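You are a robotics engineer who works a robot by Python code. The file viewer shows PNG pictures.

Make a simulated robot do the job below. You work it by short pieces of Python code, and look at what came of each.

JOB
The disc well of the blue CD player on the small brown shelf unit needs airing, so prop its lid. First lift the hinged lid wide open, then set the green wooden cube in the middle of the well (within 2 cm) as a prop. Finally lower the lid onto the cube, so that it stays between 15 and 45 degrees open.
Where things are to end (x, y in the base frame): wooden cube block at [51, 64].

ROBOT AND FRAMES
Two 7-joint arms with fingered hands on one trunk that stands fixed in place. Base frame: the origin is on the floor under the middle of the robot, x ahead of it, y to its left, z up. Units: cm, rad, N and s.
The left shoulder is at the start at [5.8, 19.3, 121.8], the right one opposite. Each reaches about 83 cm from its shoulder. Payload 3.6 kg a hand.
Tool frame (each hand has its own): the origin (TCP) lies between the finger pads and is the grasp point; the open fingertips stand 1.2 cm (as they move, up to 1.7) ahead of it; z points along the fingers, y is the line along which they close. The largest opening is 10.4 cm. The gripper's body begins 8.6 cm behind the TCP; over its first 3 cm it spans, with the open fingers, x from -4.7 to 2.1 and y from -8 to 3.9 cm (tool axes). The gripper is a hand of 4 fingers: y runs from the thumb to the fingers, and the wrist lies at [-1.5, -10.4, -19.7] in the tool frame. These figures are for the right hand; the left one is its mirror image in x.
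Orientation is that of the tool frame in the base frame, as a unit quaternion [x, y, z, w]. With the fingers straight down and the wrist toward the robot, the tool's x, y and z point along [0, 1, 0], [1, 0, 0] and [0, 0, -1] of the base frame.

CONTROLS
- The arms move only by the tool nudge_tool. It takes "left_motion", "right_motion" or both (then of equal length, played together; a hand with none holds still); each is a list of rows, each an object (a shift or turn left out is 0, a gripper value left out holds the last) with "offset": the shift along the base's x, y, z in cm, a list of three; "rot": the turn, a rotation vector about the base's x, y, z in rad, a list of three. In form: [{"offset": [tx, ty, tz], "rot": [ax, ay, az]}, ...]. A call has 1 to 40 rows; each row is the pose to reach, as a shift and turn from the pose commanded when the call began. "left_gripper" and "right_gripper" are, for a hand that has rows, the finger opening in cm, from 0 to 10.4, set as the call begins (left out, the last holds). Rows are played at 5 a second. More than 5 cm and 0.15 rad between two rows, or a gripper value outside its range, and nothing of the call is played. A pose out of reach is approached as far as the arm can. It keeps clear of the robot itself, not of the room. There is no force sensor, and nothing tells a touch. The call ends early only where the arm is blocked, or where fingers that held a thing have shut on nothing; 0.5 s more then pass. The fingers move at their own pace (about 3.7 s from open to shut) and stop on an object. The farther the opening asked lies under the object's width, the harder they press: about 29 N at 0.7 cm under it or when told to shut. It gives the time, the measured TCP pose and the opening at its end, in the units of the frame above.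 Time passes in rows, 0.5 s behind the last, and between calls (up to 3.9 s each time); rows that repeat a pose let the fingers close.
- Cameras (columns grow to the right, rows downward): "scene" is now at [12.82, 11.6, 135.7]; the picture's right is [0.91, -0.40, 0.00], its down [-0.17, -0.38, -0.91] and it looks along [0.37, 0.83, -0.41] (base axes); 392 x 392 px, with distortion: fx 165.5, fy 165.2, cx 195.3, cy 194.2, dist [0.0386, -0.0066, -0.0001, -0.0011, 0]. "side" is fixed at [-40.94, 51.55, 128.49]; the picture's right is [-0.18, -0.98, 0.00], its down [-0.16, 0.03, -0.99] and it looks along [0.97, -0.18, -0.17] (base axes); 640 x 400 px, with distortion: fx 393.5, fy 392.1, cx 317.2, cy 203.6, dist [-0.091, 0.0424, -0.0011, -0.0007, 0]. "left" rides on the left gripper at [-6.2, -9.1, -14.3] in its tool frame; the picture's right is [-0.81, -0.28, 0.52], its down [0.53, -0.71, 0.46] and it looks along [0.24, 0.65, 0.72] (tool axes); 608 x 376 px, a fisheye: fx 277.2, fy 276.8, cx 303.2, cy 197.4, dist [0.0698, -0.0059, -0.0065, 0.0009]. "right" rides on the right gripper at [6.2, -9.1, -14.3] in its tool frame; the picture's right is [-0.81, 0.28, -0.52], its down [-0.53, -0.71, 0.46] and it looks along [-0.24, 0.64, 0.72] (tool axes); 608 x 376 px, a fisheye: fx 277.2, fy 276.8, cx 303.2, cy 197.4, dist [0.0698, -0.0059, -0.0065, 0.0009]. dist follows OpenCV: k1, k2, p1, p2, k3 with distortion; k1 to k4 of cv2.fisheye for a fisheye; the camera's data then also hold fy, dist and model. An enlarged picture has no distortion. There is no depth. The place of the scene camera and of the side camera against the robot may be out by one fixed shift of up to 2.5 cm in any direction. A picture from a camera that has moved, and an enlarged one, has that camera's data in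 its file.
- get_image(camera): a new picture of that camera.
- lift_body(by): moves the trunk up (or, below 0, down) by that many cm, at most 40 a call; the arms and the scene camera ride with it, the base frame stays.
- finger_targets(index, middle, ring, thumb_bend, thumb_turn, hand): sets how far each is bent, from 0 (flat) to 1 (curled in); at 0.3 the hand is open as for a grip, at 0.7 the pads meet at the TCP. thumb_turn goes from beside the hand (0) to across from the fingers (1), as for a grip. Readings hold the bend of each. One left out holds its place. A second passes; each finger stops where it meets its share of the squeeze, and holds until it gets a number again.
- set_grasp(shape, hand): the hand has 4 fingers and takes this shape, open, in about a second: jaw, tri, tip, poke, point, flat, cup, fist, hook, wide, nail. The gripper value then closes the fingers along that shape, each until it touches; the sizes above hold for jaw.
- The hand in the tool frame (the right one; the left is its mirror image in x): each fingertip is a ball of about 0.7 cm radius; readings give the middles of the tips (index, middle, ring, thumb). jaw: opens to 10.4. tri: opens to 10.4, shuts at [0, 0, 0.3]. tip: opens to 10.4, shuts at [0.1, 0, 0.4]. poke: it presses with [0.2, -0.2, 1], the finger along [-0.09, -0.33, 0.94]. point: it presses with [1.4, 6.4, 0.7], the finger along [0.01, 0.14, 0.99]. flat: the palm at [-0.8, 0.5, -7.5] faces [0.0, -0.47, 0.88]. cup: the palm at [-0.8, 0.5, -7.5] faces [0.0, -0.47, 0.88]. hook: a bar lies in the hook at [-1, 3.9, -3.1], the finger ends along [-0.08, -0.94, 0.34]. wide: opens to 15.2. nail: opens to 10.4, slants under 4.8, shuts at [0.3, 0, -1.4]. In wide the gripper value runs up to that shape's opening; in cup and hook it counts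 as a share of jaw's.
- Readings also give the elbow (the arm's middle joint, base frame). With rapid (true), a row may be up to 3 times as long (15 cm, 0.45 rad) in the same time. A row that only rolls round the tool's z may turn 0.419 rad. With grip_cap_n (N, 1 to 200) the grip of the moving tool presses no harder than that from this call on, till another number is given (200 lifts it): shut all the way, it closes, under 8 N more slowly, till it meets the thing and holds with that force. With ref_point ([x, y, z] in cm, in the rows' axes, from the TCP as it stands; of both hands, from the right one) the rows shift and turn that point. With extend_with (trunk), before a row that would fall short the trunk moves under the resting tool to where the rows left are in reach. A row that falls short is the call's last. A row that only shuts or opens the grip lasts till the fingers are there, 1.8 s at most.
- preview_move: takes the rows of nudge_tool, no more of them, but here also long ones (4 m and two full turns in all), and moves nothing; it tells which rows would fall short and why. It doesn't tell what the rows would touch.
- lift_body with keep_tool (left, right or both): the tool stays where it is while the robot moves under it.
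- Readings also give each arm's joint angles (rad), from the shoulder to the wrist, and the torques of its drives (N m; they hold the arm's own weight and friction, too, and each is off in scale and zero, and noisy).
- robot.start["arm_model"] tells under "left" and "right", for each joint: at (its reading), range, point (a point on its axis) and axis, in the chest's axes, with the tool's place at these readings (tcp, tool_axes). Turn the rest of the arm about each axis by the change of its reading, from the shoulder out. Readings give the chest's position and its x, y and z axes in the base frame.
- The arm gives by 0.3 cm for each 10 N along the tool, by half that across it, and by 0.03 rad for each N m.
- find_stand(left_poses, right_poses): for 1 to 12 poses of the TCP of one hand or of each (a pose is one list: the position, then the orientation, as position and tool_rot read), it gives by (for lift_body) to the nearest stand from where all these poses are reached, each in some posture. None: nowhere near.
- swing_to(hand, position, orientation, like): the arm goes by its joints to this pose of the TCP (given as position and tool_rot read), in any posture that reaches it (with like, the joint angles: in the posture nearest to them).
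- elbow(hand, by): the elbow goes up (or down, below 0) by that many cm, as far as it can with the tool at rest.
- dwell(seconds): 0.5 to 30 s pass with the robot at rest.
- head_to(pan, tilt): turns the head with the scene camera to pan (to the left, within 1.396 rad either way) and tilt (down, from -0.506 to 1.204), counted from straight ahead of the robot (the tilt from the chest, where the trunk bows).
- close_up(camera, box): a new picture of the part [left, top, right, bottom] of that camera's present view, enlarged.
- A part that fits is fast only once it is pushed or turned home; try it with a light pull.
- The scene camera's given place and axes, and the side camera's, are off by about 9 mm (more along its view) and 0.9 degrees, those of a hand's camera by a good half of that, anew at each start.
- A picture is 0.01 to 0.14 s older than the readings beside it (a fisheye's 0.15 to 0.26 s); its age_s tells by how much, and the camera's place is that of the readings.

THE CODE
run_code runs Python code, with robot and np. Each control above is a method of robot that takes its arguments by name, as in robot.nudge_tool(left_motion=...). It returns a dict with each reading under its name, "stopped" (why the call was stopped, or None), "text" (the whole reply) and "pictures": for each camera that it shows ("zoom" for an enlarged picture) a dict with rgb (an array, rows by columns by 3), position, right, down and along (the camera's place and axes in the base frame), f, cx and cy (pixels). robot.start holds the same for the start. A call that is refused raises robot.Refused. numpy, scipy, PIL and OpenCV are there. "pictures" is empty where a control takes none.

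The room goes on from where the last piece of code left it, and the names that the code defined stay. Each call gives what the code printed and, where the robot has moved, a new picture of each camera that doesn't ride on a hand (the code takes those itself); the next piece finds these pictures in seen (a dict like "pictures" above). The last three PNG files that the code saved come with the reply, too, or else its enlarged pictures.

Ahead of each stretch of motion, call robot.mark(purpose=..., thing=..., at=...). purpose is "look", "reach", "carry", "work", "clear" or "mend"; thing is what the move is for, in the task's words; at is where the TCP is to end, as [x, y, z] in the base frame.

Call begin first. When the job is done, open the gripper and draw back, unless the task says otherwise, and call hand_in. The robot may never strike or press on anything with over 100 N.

Request:
begin()

```text
The code runs in /workdir/runs/start0.
t: 0.0
left_position: [24.43, 34.13, 134.86]
left_tool_rot: [0.706, 0.708, 0.0, 0.0]
left_width: 10.36
left_shape: jaw
left_bend: [0.3, 0.3, 0.3, 0.3, 0.97]
left_fingertips: [[-0.61, 5.81, 0.31], [1.14, 5.91, 0.43], [2.71, 5.94, 0.0], [0.01, -5.89, 0.17]]
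left_joint angles: [1.276, 2.194, 0.086, 1.995, 2.26, -1.595, 0.391]
left_joint torques: [-0.76, 4.79, 3.22, -2.41, -0.26, 0.38, 0.01]
left_elbow: [-6.75, 44.49, 135.85]
right_position: [45.39, 1.79, 142.22]
right_tool_rot: [0.708, 0.707, 0.0, 0.0]
right_width: 10.36
right_shape: jaw
right_bend: [0.3, 0.3, 0.3, 0.3, 0.97]
right_fingertips: [[0.67, 5.84, 0.27], [-1.09, 5.9, 0.35], [-2.8, 5.82, 0.1], [-0.01, -5.91, 0.2]]
right_joint angles: [2.67, 0.127, -1.117, 1.169, 1.422, -2.011, 1.018]
right_joint torques: [16.3, 2.18, 4.09, -1.68, -0.22, 0.19, 0.14]
right_elbow: [28.87, -20.33, 142.63]
trunk travel left (down, up): [-44.8, 8.8]
chest position: [4.08, -0.02, 122.64]
chest axes: [[0.9171, 0.0004, -0.3986], [-0.0004, 1.0, 0.0], [0.3986, 0.0002, 0.9171]]
head pan, tilt: [1.154, 0.422]
at 0 s; pictures: scene, side
```

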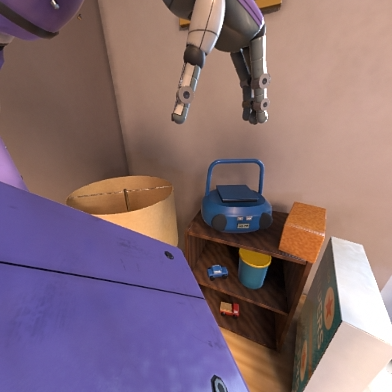

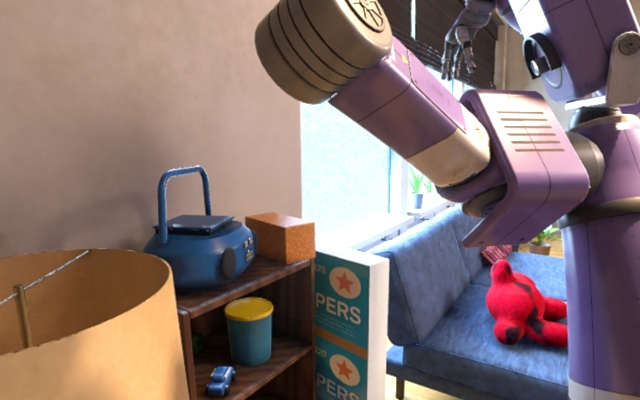

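```python
from PIL import Image
import cv2
print(robot.start.keys())
def save(p,name,scale=1):
    im=Image.fromarray(p['rgb'])
    if scale!=1: im=im.resize((int(im.width*scale),int(im.height*scale)),Image.LANCZOS)
    im.save(name)
def info(p):
    return {k:(np.round(v,3).tolist() if not isinstance(v,str) else v) for k,v in p.items() if k!='rgb'}, p['rgb'].shape
for k,p in robot.start['pictures'].items(): print(k,info(p))
r=robot.close_up(camera='scene',box=[170,140,340,310]); z1=r['pictures']['zoom']; print(info(z1)); save(z1,'a.png')
r=robot.close_up(camera='side',box=[120,150,340,320]); z2=r['pictures']['zoom']; print(info(z2)); save(z2,'b.png')
r=robot.get_image(camera='left'); l0=r['pictures']['left']; print(info(l0)); save(l0,'c.png',2)
print(robot.start['arm_model'])
```

```text
dict_keys(['stopped', 'text', 't', 'left_position', 'left_tool_rot', 'left_width', 'left_shape', 'left_bend', 'left_fingertips', 'left_joint angles', 'left_joint torques', 'left_elbow', 'right_position', 'right_tool_rot', 'right_width', 'right_shape', 'right_bend', 'right_fingertips', 'right_joint angles', 'right_joint torques', 'right_elbow', 'trunk travel left (down, up)', 'chest position', 'chest axes', 'head pan, tilt', 'pictures', 'arm_model'])
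scene ({'position': [12.82, 11.6, 135.7], 'right': [0.914, -0.405, 0.0], 'down': [-0.166, -0.375, -0.912], 'along': [0.369, 0.834, -0.41], 'f': 165.5, 'cx': 195.3, 'cy': 194.2, 'fy': 165.2, 'dist': [0.039, -0.007, -0.0, -0.001, 0.0], 'model': 'radial', 'age_s': 0.077}, (392, 392, 3))
right ({'position': [36.23, 8.01, 156.57], 'right': [0.274, -0.811, 0.517], 'down': [-0.714, -0.532, -0.455], 'along': [0.644, -0.244, -0.725], 'f': 277.2, 'cx': 303.2, 'cy': 197.4, 'fy': 276.8, 'dist': [0.07, -0.006, -0.006, 0.001], 'model': 'fisheye', 'age_s': 0.21}, (376, 608, 3))
left ({'position': [15.47, 27.94, 149.2], 'right': [-0.273, -0.81, -0.518], 'down': [-0.713, 0.532, -0.456], 'along': [0.646, 0.245, -0.723], 'f': 277.2, 'cx': 303.2, 'cy': 197.4, 'fy': 276.8, 'dist': [0.07, -0.006, -0.006, 0.001], 'model': 'fisheye', 'age_s': 0.187}, (376, 608, 3))
side ({'position': [-40.94, 51.55, 128.49], 'right': [-0.183, -0.983, 0.0], 'down': [-0.163, 0.03, -0.986], 'along': [0.97, -0.18, -0.165], 'f': 393.5, 'cx': 317.2, 'cy': 203.6, 'fy': 392.1, 'dist': [-0.091, 0.042, -0.001, -0.001, 0.0], 'model': 'radial', 'age_s': 0.085}, (400, 640, 3))
({'position': [12.82, 11.6, 135.7], 'right': [0.914, -0.405, 0.0], 'down': [-0.166, -0.375, -0.912], 'along': [0.369, 0.834, -0.41], 'f': 386.1, 'cx': 60.3, 'cy': 125.9, 'age_s': 0.077}, (392, 392, 3))
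({'position': [-40.94, 51.55, 128.49], 'right': [-0.183, -0.983, 0.0], 'down': [-0.163, 0.03, -0.986], 'along': [0.97, -0.18, -0.165], 'f': 891.8, 'cx': 523.4, 'cy': 124.1, 'age_s': 0.085}, (397, 640, 3))
({'position': [15.47, 27.94, 149.2], 'right': [-0.273, -0.81, -0.518], 'down': [-0.713, 0.532, -0.456], 'along': [0.646, 0.245, -0.723], 'f': 277.2, 'cx': 303.2, 'cy': 197.4, 'fy': 276.8, 'dist': [0.07, -0.006, -0.006, 0.001], 'model': 'fisheye', 'age_s': 0.187}, (376, 608, 3))
{'left': {'at': [1.27566, 2.19388, 0.08465, 1.99561, 2.25985, -1.59471, 0.39008], 'range': [[-1.15192, 2.96706], [-0.40143, 2.56563], [-2.56563, 2.56563], [0.03491, 2.51327], [-2.86234, 2.86234], [-2.00713, 2.00713], [-3.00197, 3.00197]], 'point': [[2.0, 12.46, 0.0], [2.0, 19.26, 0.0], [-3.23, 26.86, 1.59], [-14.77, 44.45, 8.13], [-11.98, 43.05, 17.28], [-3.48, 35.62, 33.28], [1.31, 35.62, 30.57]], 'axis': [[0.0, -1.0, 0.0], [0.2908, 0.0, 0.9568], [0.5584, -0.8121, -0.1697], [0.7988, 0.5815, -0.1544], [-0.4343, 0.3796, -0.8169], [-0.1864, -0.9251, -0.3308], [-0.8707, -0.0004, 0.4919]], 'slides': [False, False, False, False, False, False, False], 'tcp': [13.98, 34.13, 19.37], 'tool_axes': [[-0.0007, 1.0, -0.0003], [0.9168, 0.0008, 0.3993], [0.3993, 0.0, -0.9168]]}, 'right': {'at': [2.6707, 0.12793, -1.11631, 1.16867, 1.42314, -2.0101, 1.01753], 'range': [[-1.15192, 2.96706], [-0.40143, 2.56563], [-2.56563, 2.56563], [0.03491, 2.51327], [-2.86234, 2.86234], [-2.00713, 2.00713], [-3.00197, 3.00197]], 'point': [[2.0, -12.46, 0.0], [2.0, -19.26, 0.0], [6.21, -20.46, 8.27], [15.05, -20.65, 28.46], [15.39, -14.91, 36.23], [12.72, 0.17, 48.43], [17.51, 0.17, 45.73]], 'axis': [[0.0, -1.0, 0.0], [0.8912, 0.0, -0.4536], [0.4499, -0.1277, 0.8839], [-0.8261, -0.4354, 0.3576], [-0.1361, 0.77, 0.6233], [0.4192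, -0.5253, 0.7405], [0.8703, 0.0002, -0.4926]], 'slides': [False, False, False, False, False, False, False], 'tcp': [30.16, 1.68, 34.51], 'tool_axes': [[-0.0003, 1.0, -0.0001], [0.9171, 0.0003, 0.3986], [0.3986, 0.0001, -0.9171]]}}
at 0 s; pictures: a.png, b.png, c.png
```

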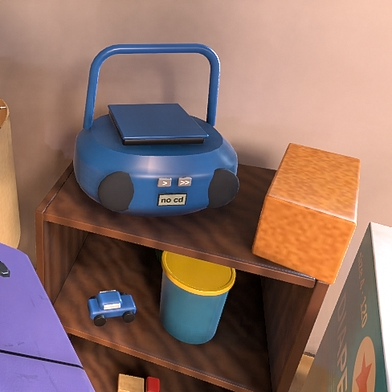

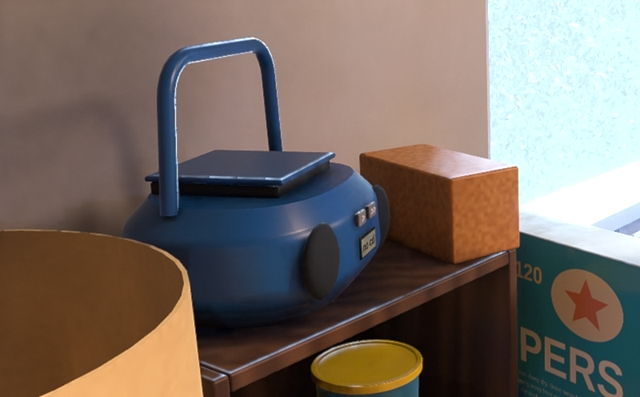

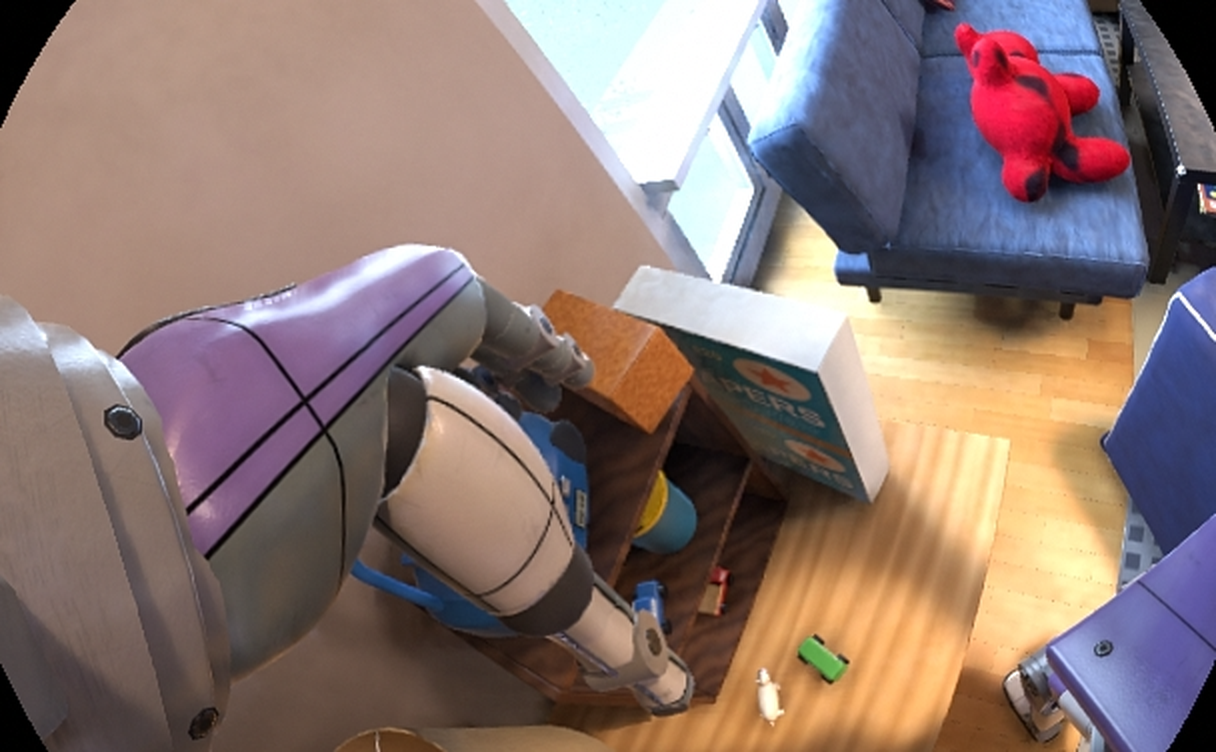

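```python
r=robot.close_up(camera='side',box=[160,280,340,400]); z3=r['pictures']['zoom']; save(z3,'a.png',1.5)
r=robot.get_image(camera='right'); r0=r['pictures']['right']; save(r0,'b.png',2)
save(robot.start['pictures']['scene'],'c.png',3)
```

```text
at 0 s; pictures: a.png, b.png, c.png
```

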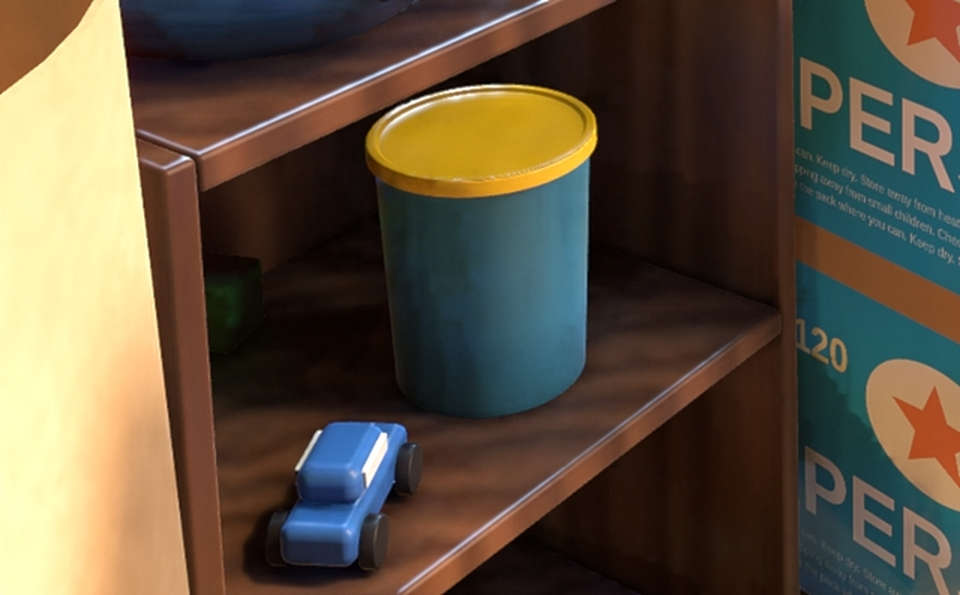

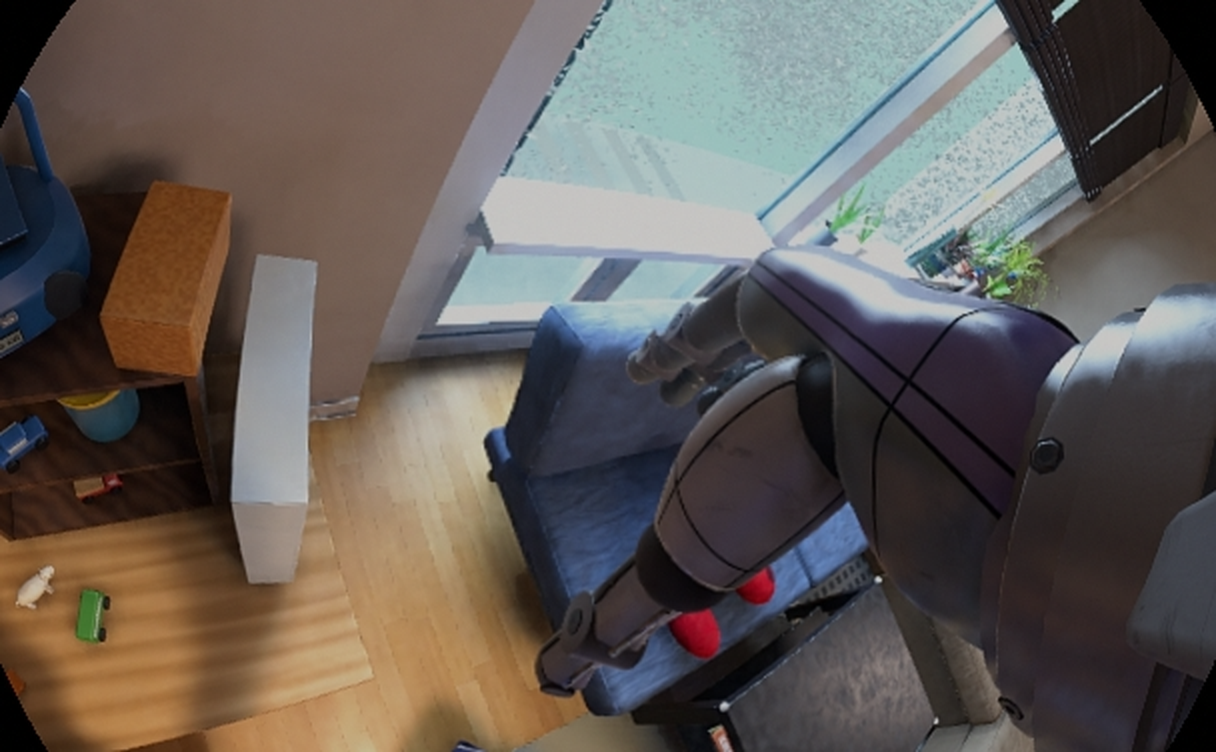

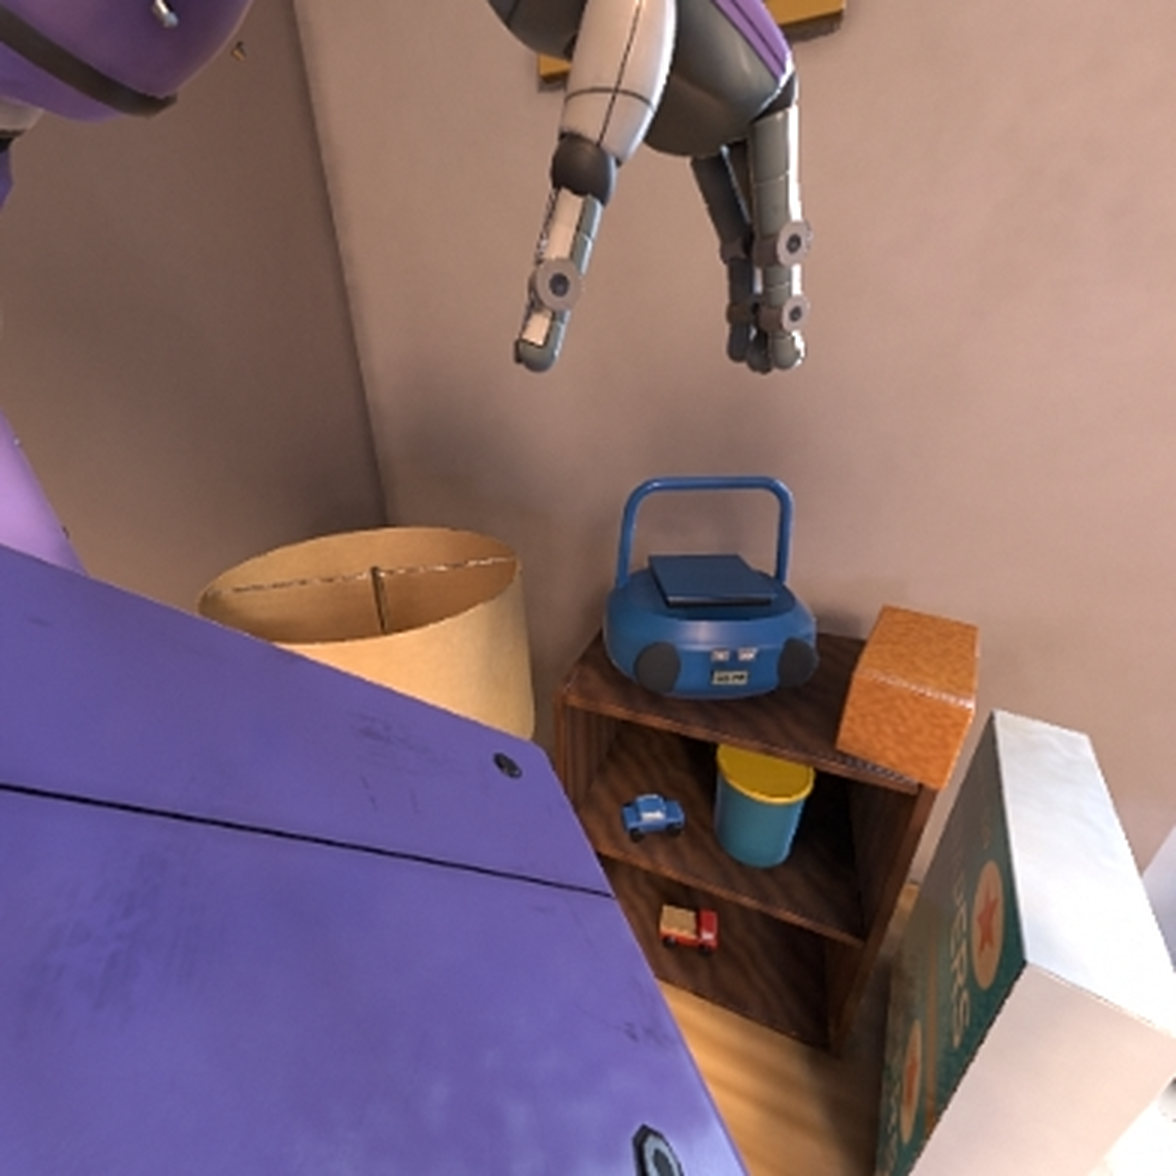

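```python
from scipy.spatial.transform import Rotation as Rot
from PIL import ImageDraw
def axes(p): return np.array([p['right'],p['down'],p['along']],float).T
def ray(p,u,v):
    f=p['f']; fy=p.get('fy',f)
    K=np.array([[f,0,p['cx']],[0,fy,p['cy']],[0,0,1.]])
    pt=np.array([[[u,v]]],float)
    if p.get('model')=='fisheye': x=cv2.fisheye.undistortPoints(pt,K,np.array(p['dist'],float))[0,0]
    elif 'dist' in p: x=cv2.undistortPoints(pt,K,np.array(p['dist'],float))[0,0]
    else: x=np.array([(u-p['cx'])/f,(v-p['cy'])/fy])
    d=axes(p)@np.array([x[0],x[1],1.]); return np.array(p['position'],float),d/np.linalg.norm(d)
def proj(p,X):
    X=np.atleast_2d(np.array(X,float)); c=(X-np.array(p['position']))@axes(p)
    f=p['f']; fy=p.get('fy',f)
    K=np.array([[f,0,p['cx']],[0,fy,p['cy']],[0,0,1.]])
    if p.get('model')=='fisheye':
        r=np.hypot(c[:,0],c[:,1]); th=np.arctan2(r,c[:,2]); k=p['dist']
        td=th*(1+k[0]*th**2+k[1]*th**4+k[2]*th**6+k[3]*th**8)
        return np.c_[p['cx']+f*td*c[:,0]/np.maximum(r,1e-9),p['cy']+fy*td*c[:,1]/np.maximum(r,1e-9)]
    return cv2.projectPoints(c,np.zeros(3),np.zeros(3),K,np.array(p.get('dist',[0,0,0,0,0]),float))[0][:,0]
def tri(*rays):
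    A=np.zeros((3,3)); b=np.zeros(3)
    for o,d in rays:
        M=np.eye(3)-np.outer(d,d); A+=M; b+=M@o
    X=np.linalg.solve(A,b)
    return X,[float(np.linalg.norm(np.cross(X-o,d))) for o,d in rays]
def onz(r,z): o,d=r; return o+d*(z-o[2])/d[2]
def zoom(cam,box): return robot.close_up(camera=cam,box=box)['pictures']['zoom']
def show(p,name,scale=2,gamma=1.0,grid=50,pts=None,lines=None):
    a=(255*(p['rgb']/255.)**gamma).astype(np.uint8)
    im=Image.fromarray(a); im=im.resize((int(im.width*scale),int(im.height*scale)),Image.LANCZOS)
    d=ImageDraw.Draw(im)
    S=lambda q:((q[0]+.5)*scale-.5,(q[1]+.5)*scale-.5)
    if grid:
        for x in range(0,a.shape[1],grid):
            for y in range(0,a.shape[0],grid):
                X,Y=S((x,y)); d.line([X-3,Y,X+3,Y],fill=(0,255,0)); d.line([X,Y-3,X,Y+3],fill=(0,255,0))
            d.text((S((x,0))[0]+2,2),str(x),fill=(0,255,0))
        for y in range(0,a.shape[0],grid): d.text((2,S((0,y))[1]+2),str(y),fill=(0,255,0))
    if pts is not None:
        for q in proj(p,pts):
            X,Y=S(q); d.ellipse([X-3,Y-3,X+3,Y+3],outline=(255,0,0))
    if lines is not None:
        for A_,B_ in lines:
            q=proj(p,np.linspace(A_,B_,12)); d.line([S(t) for t in q],fill=(255,255,0))
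    im.save(name)
zs=zoom('scene',[198,150,278,230]); zd=zoom('side',[140,160,268,240]); zd2=zoom('side',[148,200,254,266])
show(zs,'a.png',3); show(zd,'b.png',2); show(zd2,'c.png',2,0.7)
```

```text
at 0 s; pictures: a.png, b.png, c.png
```

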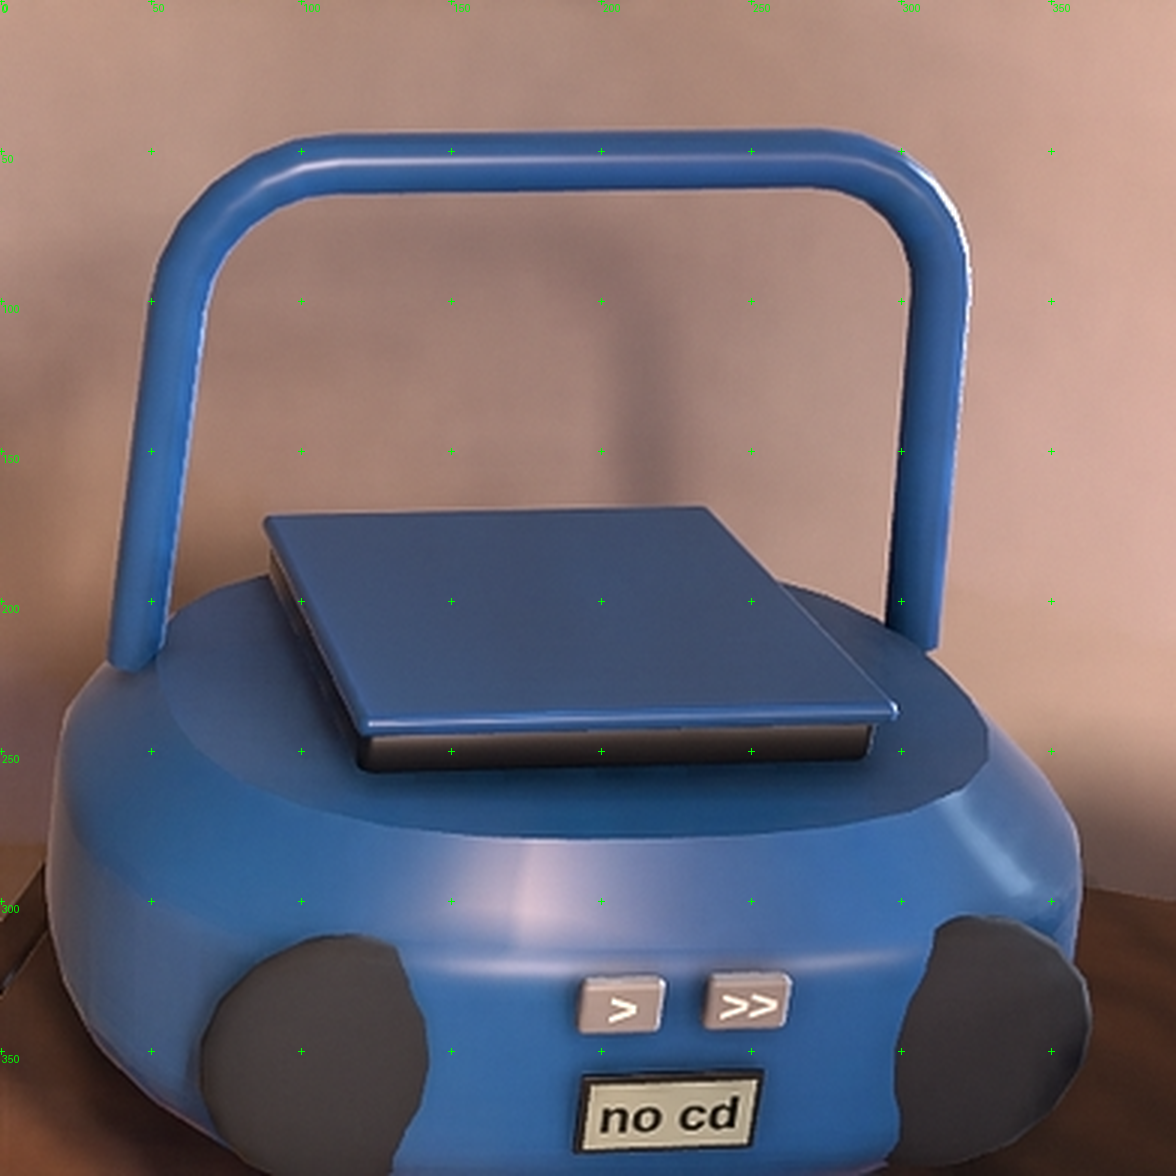

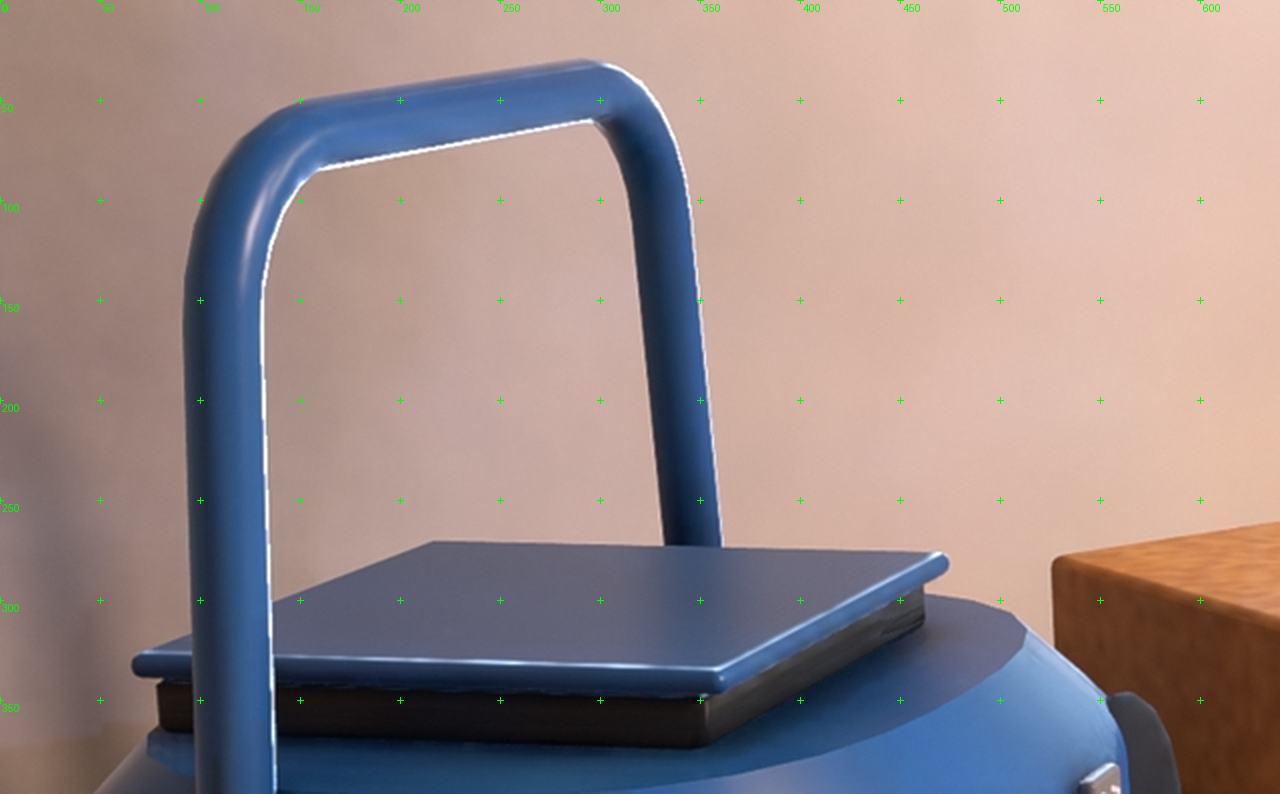

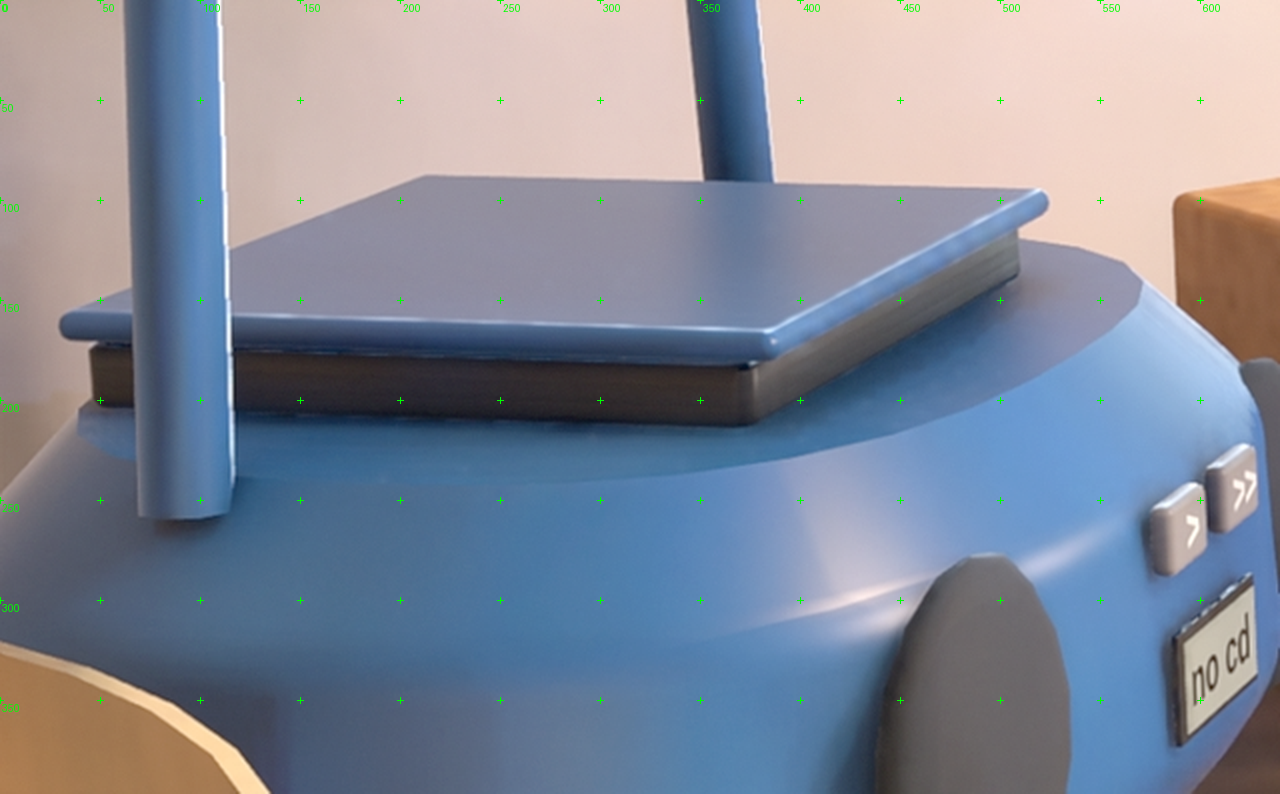

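```python
def R_(p,X,Y,s): return ray(p,(X+.5)/s-.5,(Y+.5)/s-.5)
np.set_printoptions(precision=2,suppress=True,linewidth=150)
pairs={'BL':((267,521),(138,660)),'BR':((706,510),(435,547)),'FR':((895,710),(941,562)),'FL':((366,724),(720,678)),
'rimFLbot':((364,770),(706,745)),'rimFRbot':((868,755),(922,625))}
P={}
for k,(a,b) in pairs.items():
    P[k],e=tri(R_(zs,*a,3),R_(zd,*b,2)); print(k,P[k],np.round(e,2))
print('play',tri(R_(zs,622,1007,3),R_(zd2,1190,530,2)))
print('hL base',tri(R_(zs,135,655,3),R_(zd2,186,505,2)))
print('hL top',tri(R_(zs,330,163,3),R_(zd,310,135,2)))
print('hR top',tri(R_(zs,825,158,3),R_(zd,592,90,2)))
print((P['BL']+P['BR']+P['FR']+P['FL'])/4)
zs3=zoom('scene',[175,195,335,355]); show(zs3,'a.png',3,0.7)
zd3=zoom('side',[150,240,350,400]); show(zd3,'b.png',2.5,0.6)
zd4=zoom('side',[170,310,276,376]); show(zd4,'c.png',2,0.45)
```

```text
BL [ 49.87  72.25 108.63] [0.23 0.23]
BR [ 63.06  67.67 108.54] [0.22 0.22]
FR [ 58.31  54.38 108.47] [0.34 0.34]
FL [ 44.97  58.89 108.67] [0.33 0.33]
rimFLbot [ 45.29  59.29 107.09] [0.32 0.32]
rimFRbot [ 58.22  54.92 106.88] [0.31 0.31]
play (array([ 47.85,  51.36, 103.88]), [0.3903538403831165, 0.39035384038314225])
hL base (array([ 43.67,  69.06, 106.52]), [0.2200261357544542, 0.22002613575441135])
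hL top (array([ 48.38,  67.57, 120.81]), [0.13898758230592476, 0.1389875823058994])
hR top (array([ 61.34,  62.92, 120.74]), [0.16022032541536338, 0.16022032541539363])
[ 54.05  63.3  108.58]
at 0 s; pictures: a.png, b.png, c.png
```

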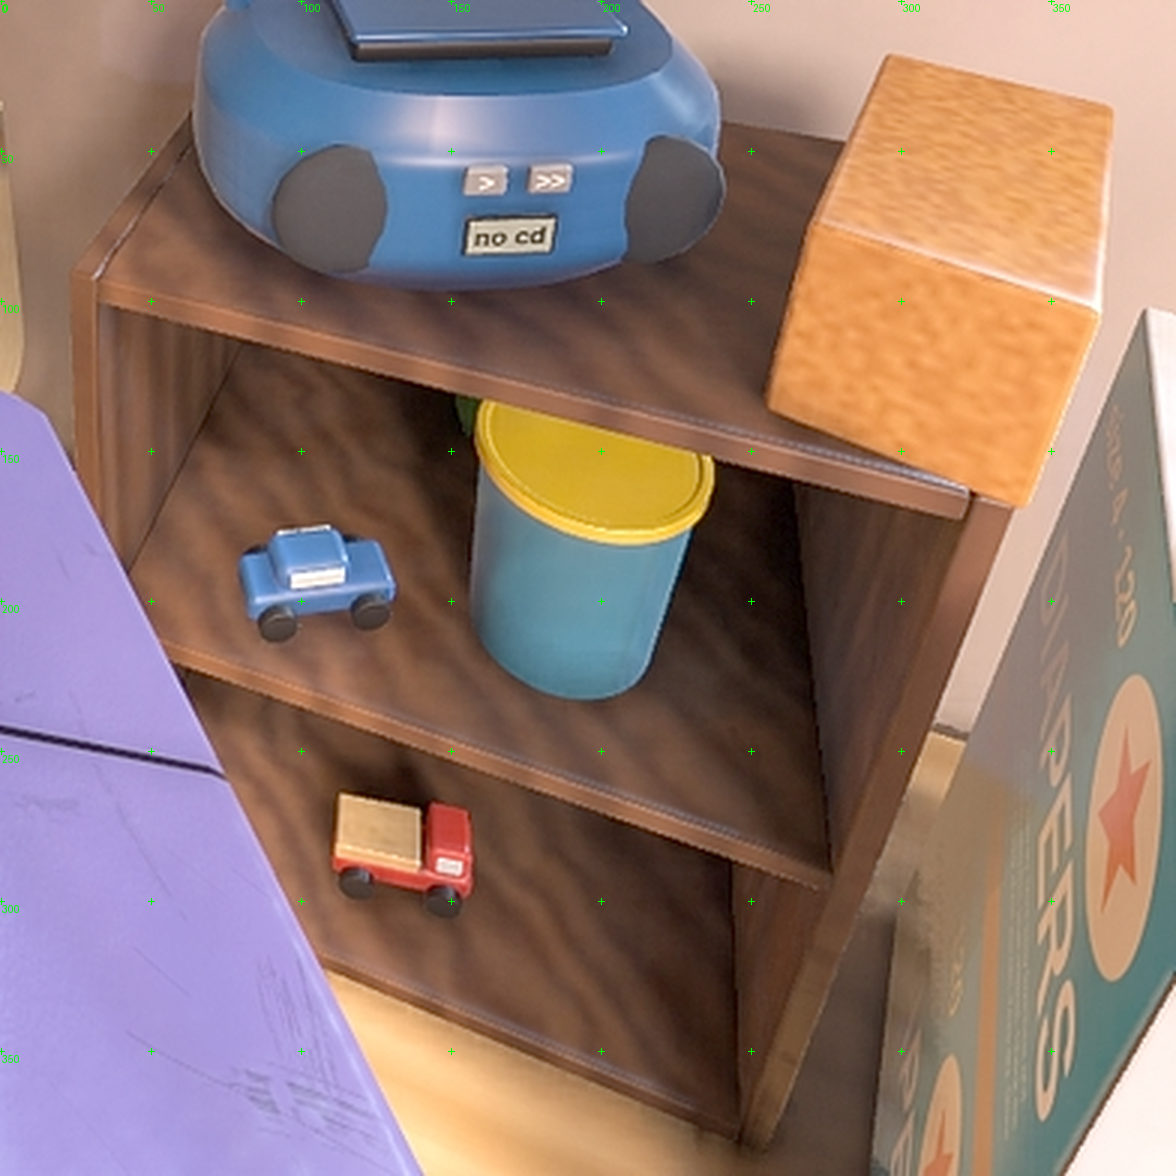

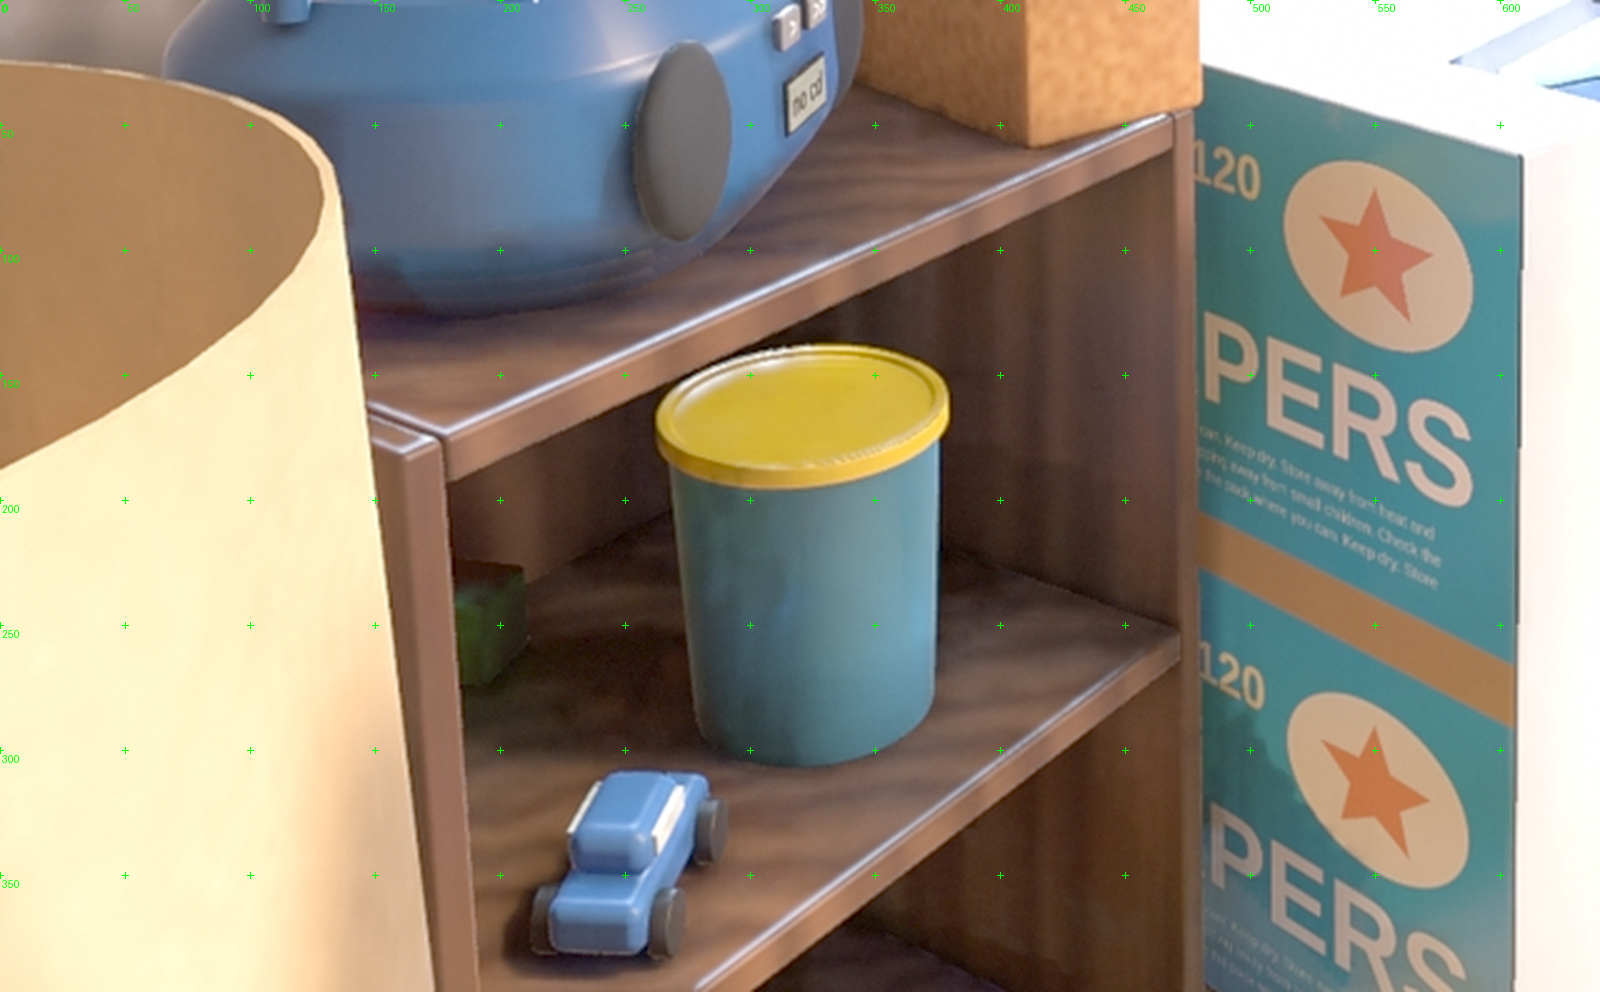

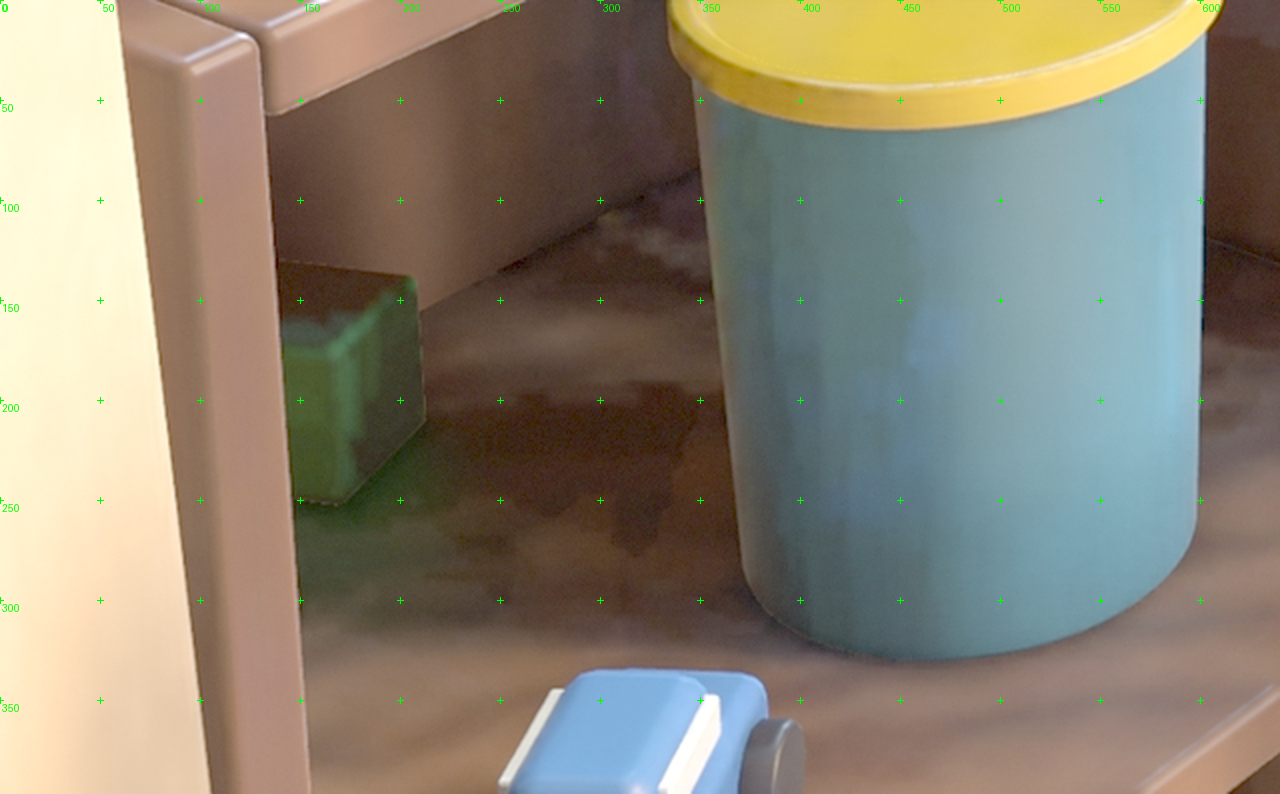

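```python
pairs2={'topL':((98,283),(443,438)),'topLb':((99,302),(446,480)),'topR':((968,492),(1170,116)),'topRb':((962,518),(1172,146)),'midR':((831,870),(1178,632)),'midRb':((825,890),(1179,658)),
'wheel1':((278,624),(672,922)),'wheel2':((372,612),(713,830)),'tublid':((594,462),(803,405)),'cubeFLb':((466,436),(480,686)),'brickb':((770,409),(1030,145))}
for k,(a,b) in pairs2.items():
    P[k],e=tri(R_(zs3,*a,3),R_(zd3,*b,2.5)); print(k,P[k],np.round(e,2))
zf=P['midR'][2]
for nm,q in {'FLb':(343,503),'FRb':(427,420),'Lb':(295,499)}.items(): print(nm,onz(R_(zd4,*q,2),zf))
for s in (4,4.5,5):
  for nm,q in {'FLt':(335,348),'FRt':(416,278),'Lt':(285,348),'Rt':(278,260)}.items(): print(s,nm,onz(R_(zd4,*q,2),zf+s))
for q in [(430,305),(698,170)]: print('back',onz(R_(zd4,*q,2),zf))
for q in [(238,345),(130,570),(175,648),(793,485),(831,868)]: print('floor',onz(R_(zs3,*q,3),zf))
for q in [(475,620),(520,680),(590,698),(645,675)]: print('tub',onz(R_(zs3,*q,3),zf))
for q in [(657,430),(948,400),(780,470),(820,345)]: print('tubtop',onz(R_(zd3,*q,2.5),P['tublid'][2]))
allp=np.array(list(P.values()))
show(l0,'a.png',2,0.7,grid=0,pts=allp); show(r0,'b.png',2,0.6,grid=0,pts=allp)
```

```text
topL [32.25 62.65 95.12] [0.52 0.52]
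topLb [32.3  62.67 93.74] [0.44 0.44]
topR [61.07 34.16 95.14] [0.59 0.59]
topRb [61.12 34.07 93.68] [0.58 0.58]
midR [60.51 33.93 69.81] [0.52 0.52]
midRb [60.39 33.86 68.49] [0.58 0.58]
wheel1 [41.13 56.8  71.21] [0.37 0.37]
wheel2 [46.88 55.4  71.03] [0.42 0.42]
tublid [57.81 50.98 83.5 ] [0.99 0.99]
cubeFLb [62.26 66.34 69.53] [0.41 0.41]
brickb [57.14 41.07 95.41] [0.61 0.61]
FLb [62.46 66.34 69.81]
FRb [66.02 64.72 69.81]
Lb [62.85 67.5  69.81]
4 FLt [62.52 66.33 73.81]
4 FRt [65.68 64.77 73.81]
4 Lt [62.74 67.51 73.81]
4 Rt [67.25 68.25 73.81]
4.5 FLt [61.58 66.2  74.31]
4.5 FRt [64.7  64.65 74.31]
4.5 Lt [61.8  67.37 74.31]
4.5 Rt [66.26 68.1  74.31]
5 FLt [60.63 66.06 74.81]
5 FRt [63.73 64.53 74.81]
5 Lt [60.85 67.22 74.81]
5 Rt [65.27 67.95 74.81]
back [71.93 65.22 69.81]
back [78.33 58.61 69.81]
floor [51.13 81.2  69.81]
floor [34.76 64.69 69.81]
floor [35.03 58.41 69.81]
floor [79.57 52.63 69.81]
floor [60.16 33.54 69.81]
tub [52.68 52.72 69.81]
tub [52.57 48.34 69.81]
tub [55.51 45.8  69.81]
tub [59.48 45.63 69.81]
tubtop [58.29 57.93 83.5 ]
tubtop [59.06 45.12 83.5 ]
tubtop [53.38 52.63 83.5 ]
tubtop [66.39 50.7  83.5 ]
at 0 s; pictures: a.png, b.png
```

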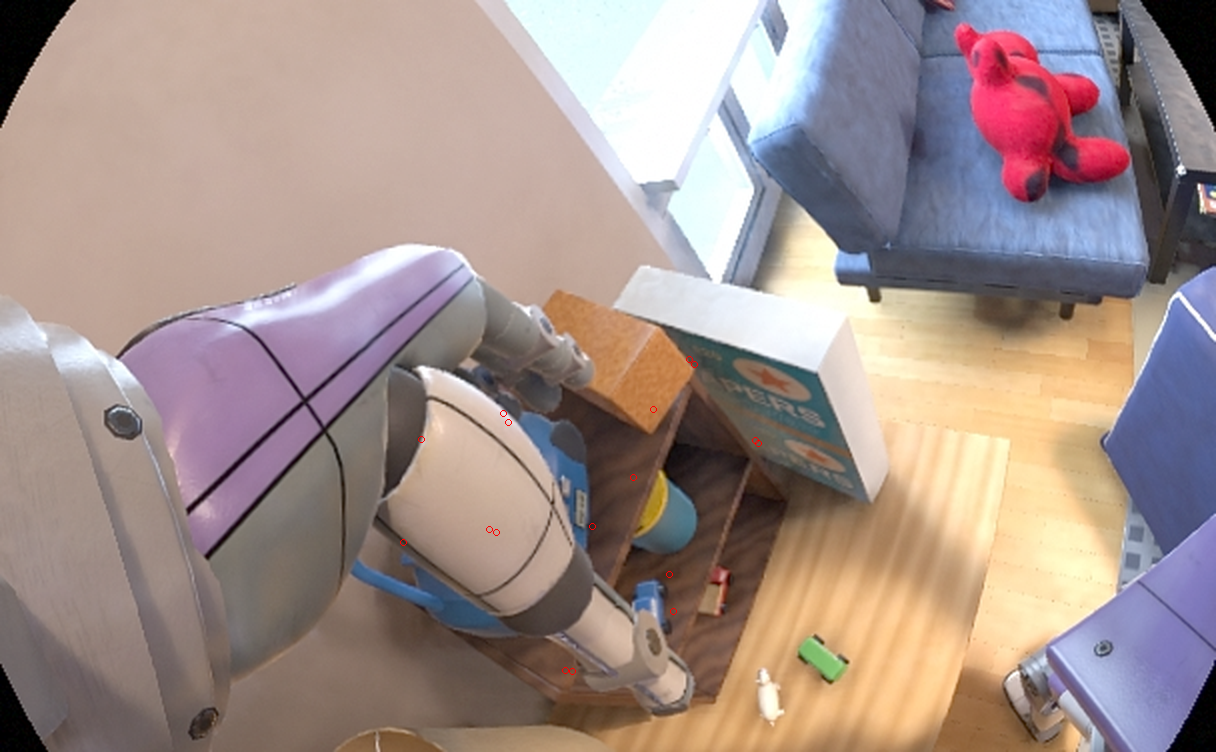

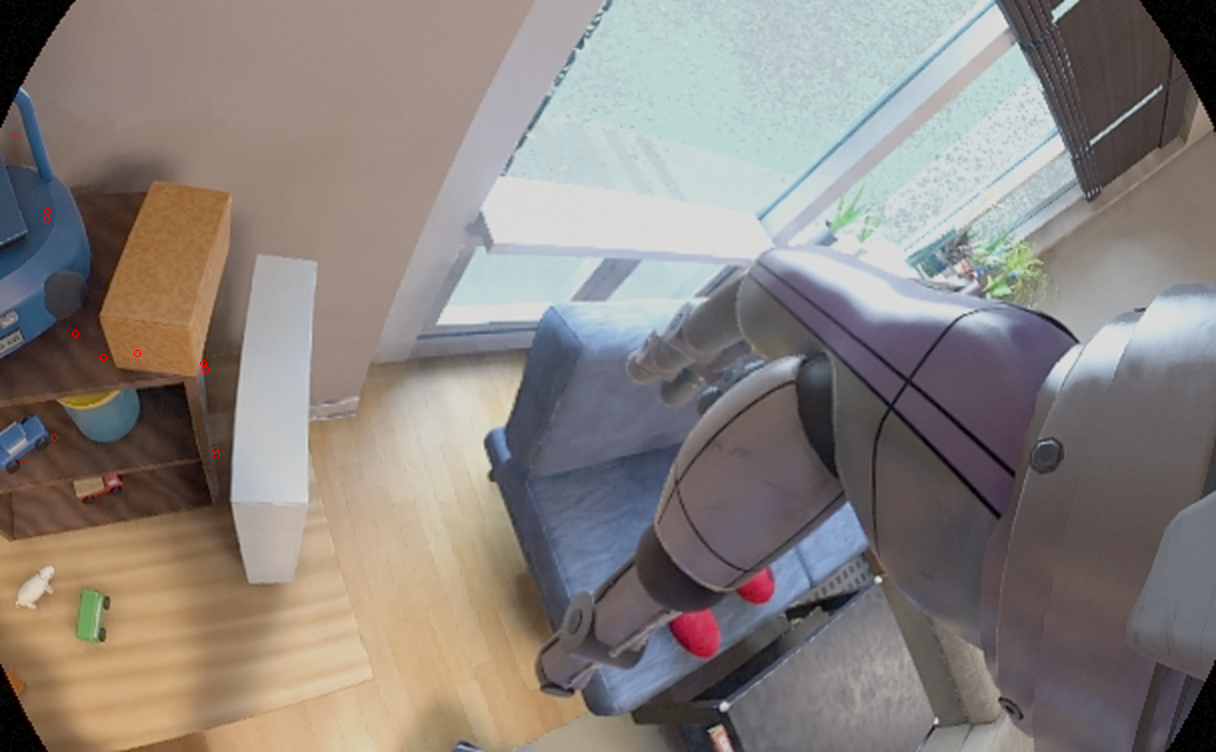

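```python
S0=robot.start
def tips(st,h):
    return np.array(st[h+'_position'])+Rot.from_quat(st[h+'_tool_rot']).apply(np.array(st[h+'_fingertips']))
tl,tr=tips(S0,'left'),tips(S0,'right')
print(tl,tr)
print(proj(S0['pictures']['side'],np.r_[tl,tr]))
zt1=zoom('scene',[160,40,280,160]); show(zt1,'a.png',3,0.8,pts=tl)
zt2=zoom('side',[405,20,511,86]); show(zt2,'b.png',2,0.6,pts=np.r_[tl,tr])
zt3=zoom('left',[150,120,450,376]); show(zt3,'c.png',3,0.7,pts=tl); print(info(zt3))
```

```text
[[ 30.24  33.54 134.55]
 [ 30.34  35.29 134.43]
 [ 30.36  36.86 134.86]
 [ 18.54  34.12 134.69]] [[ 51.23   2.45 141.95]
 [ 51.29   0.69 141.87]
 [ 51.21  -1.02 142.12]
 [ 39.48   1.79 142.02]]
[[342.89 104.56]
 [333.4  105.11]
 [324.91 102.56]
 [358.    97.33]
 [443.73  84.02]
 [450.02  84.65]
 [456.41  83.86]
 [472.59  77.  ]]
({'position': [15.47, 27.94, 149.2], 'right': [-0.273, -0.81, -0.518], 'down': [-0.713, 0.532, -0.456], 'along': [0.646, 0.245, -0.723], 'f': 451.5, 'cx': 311.7, 'cy': 192.3, 'age_s': 0.187}, (608, 608, 3))
at 0 s; pictures: a.png, b.png, c.png
```

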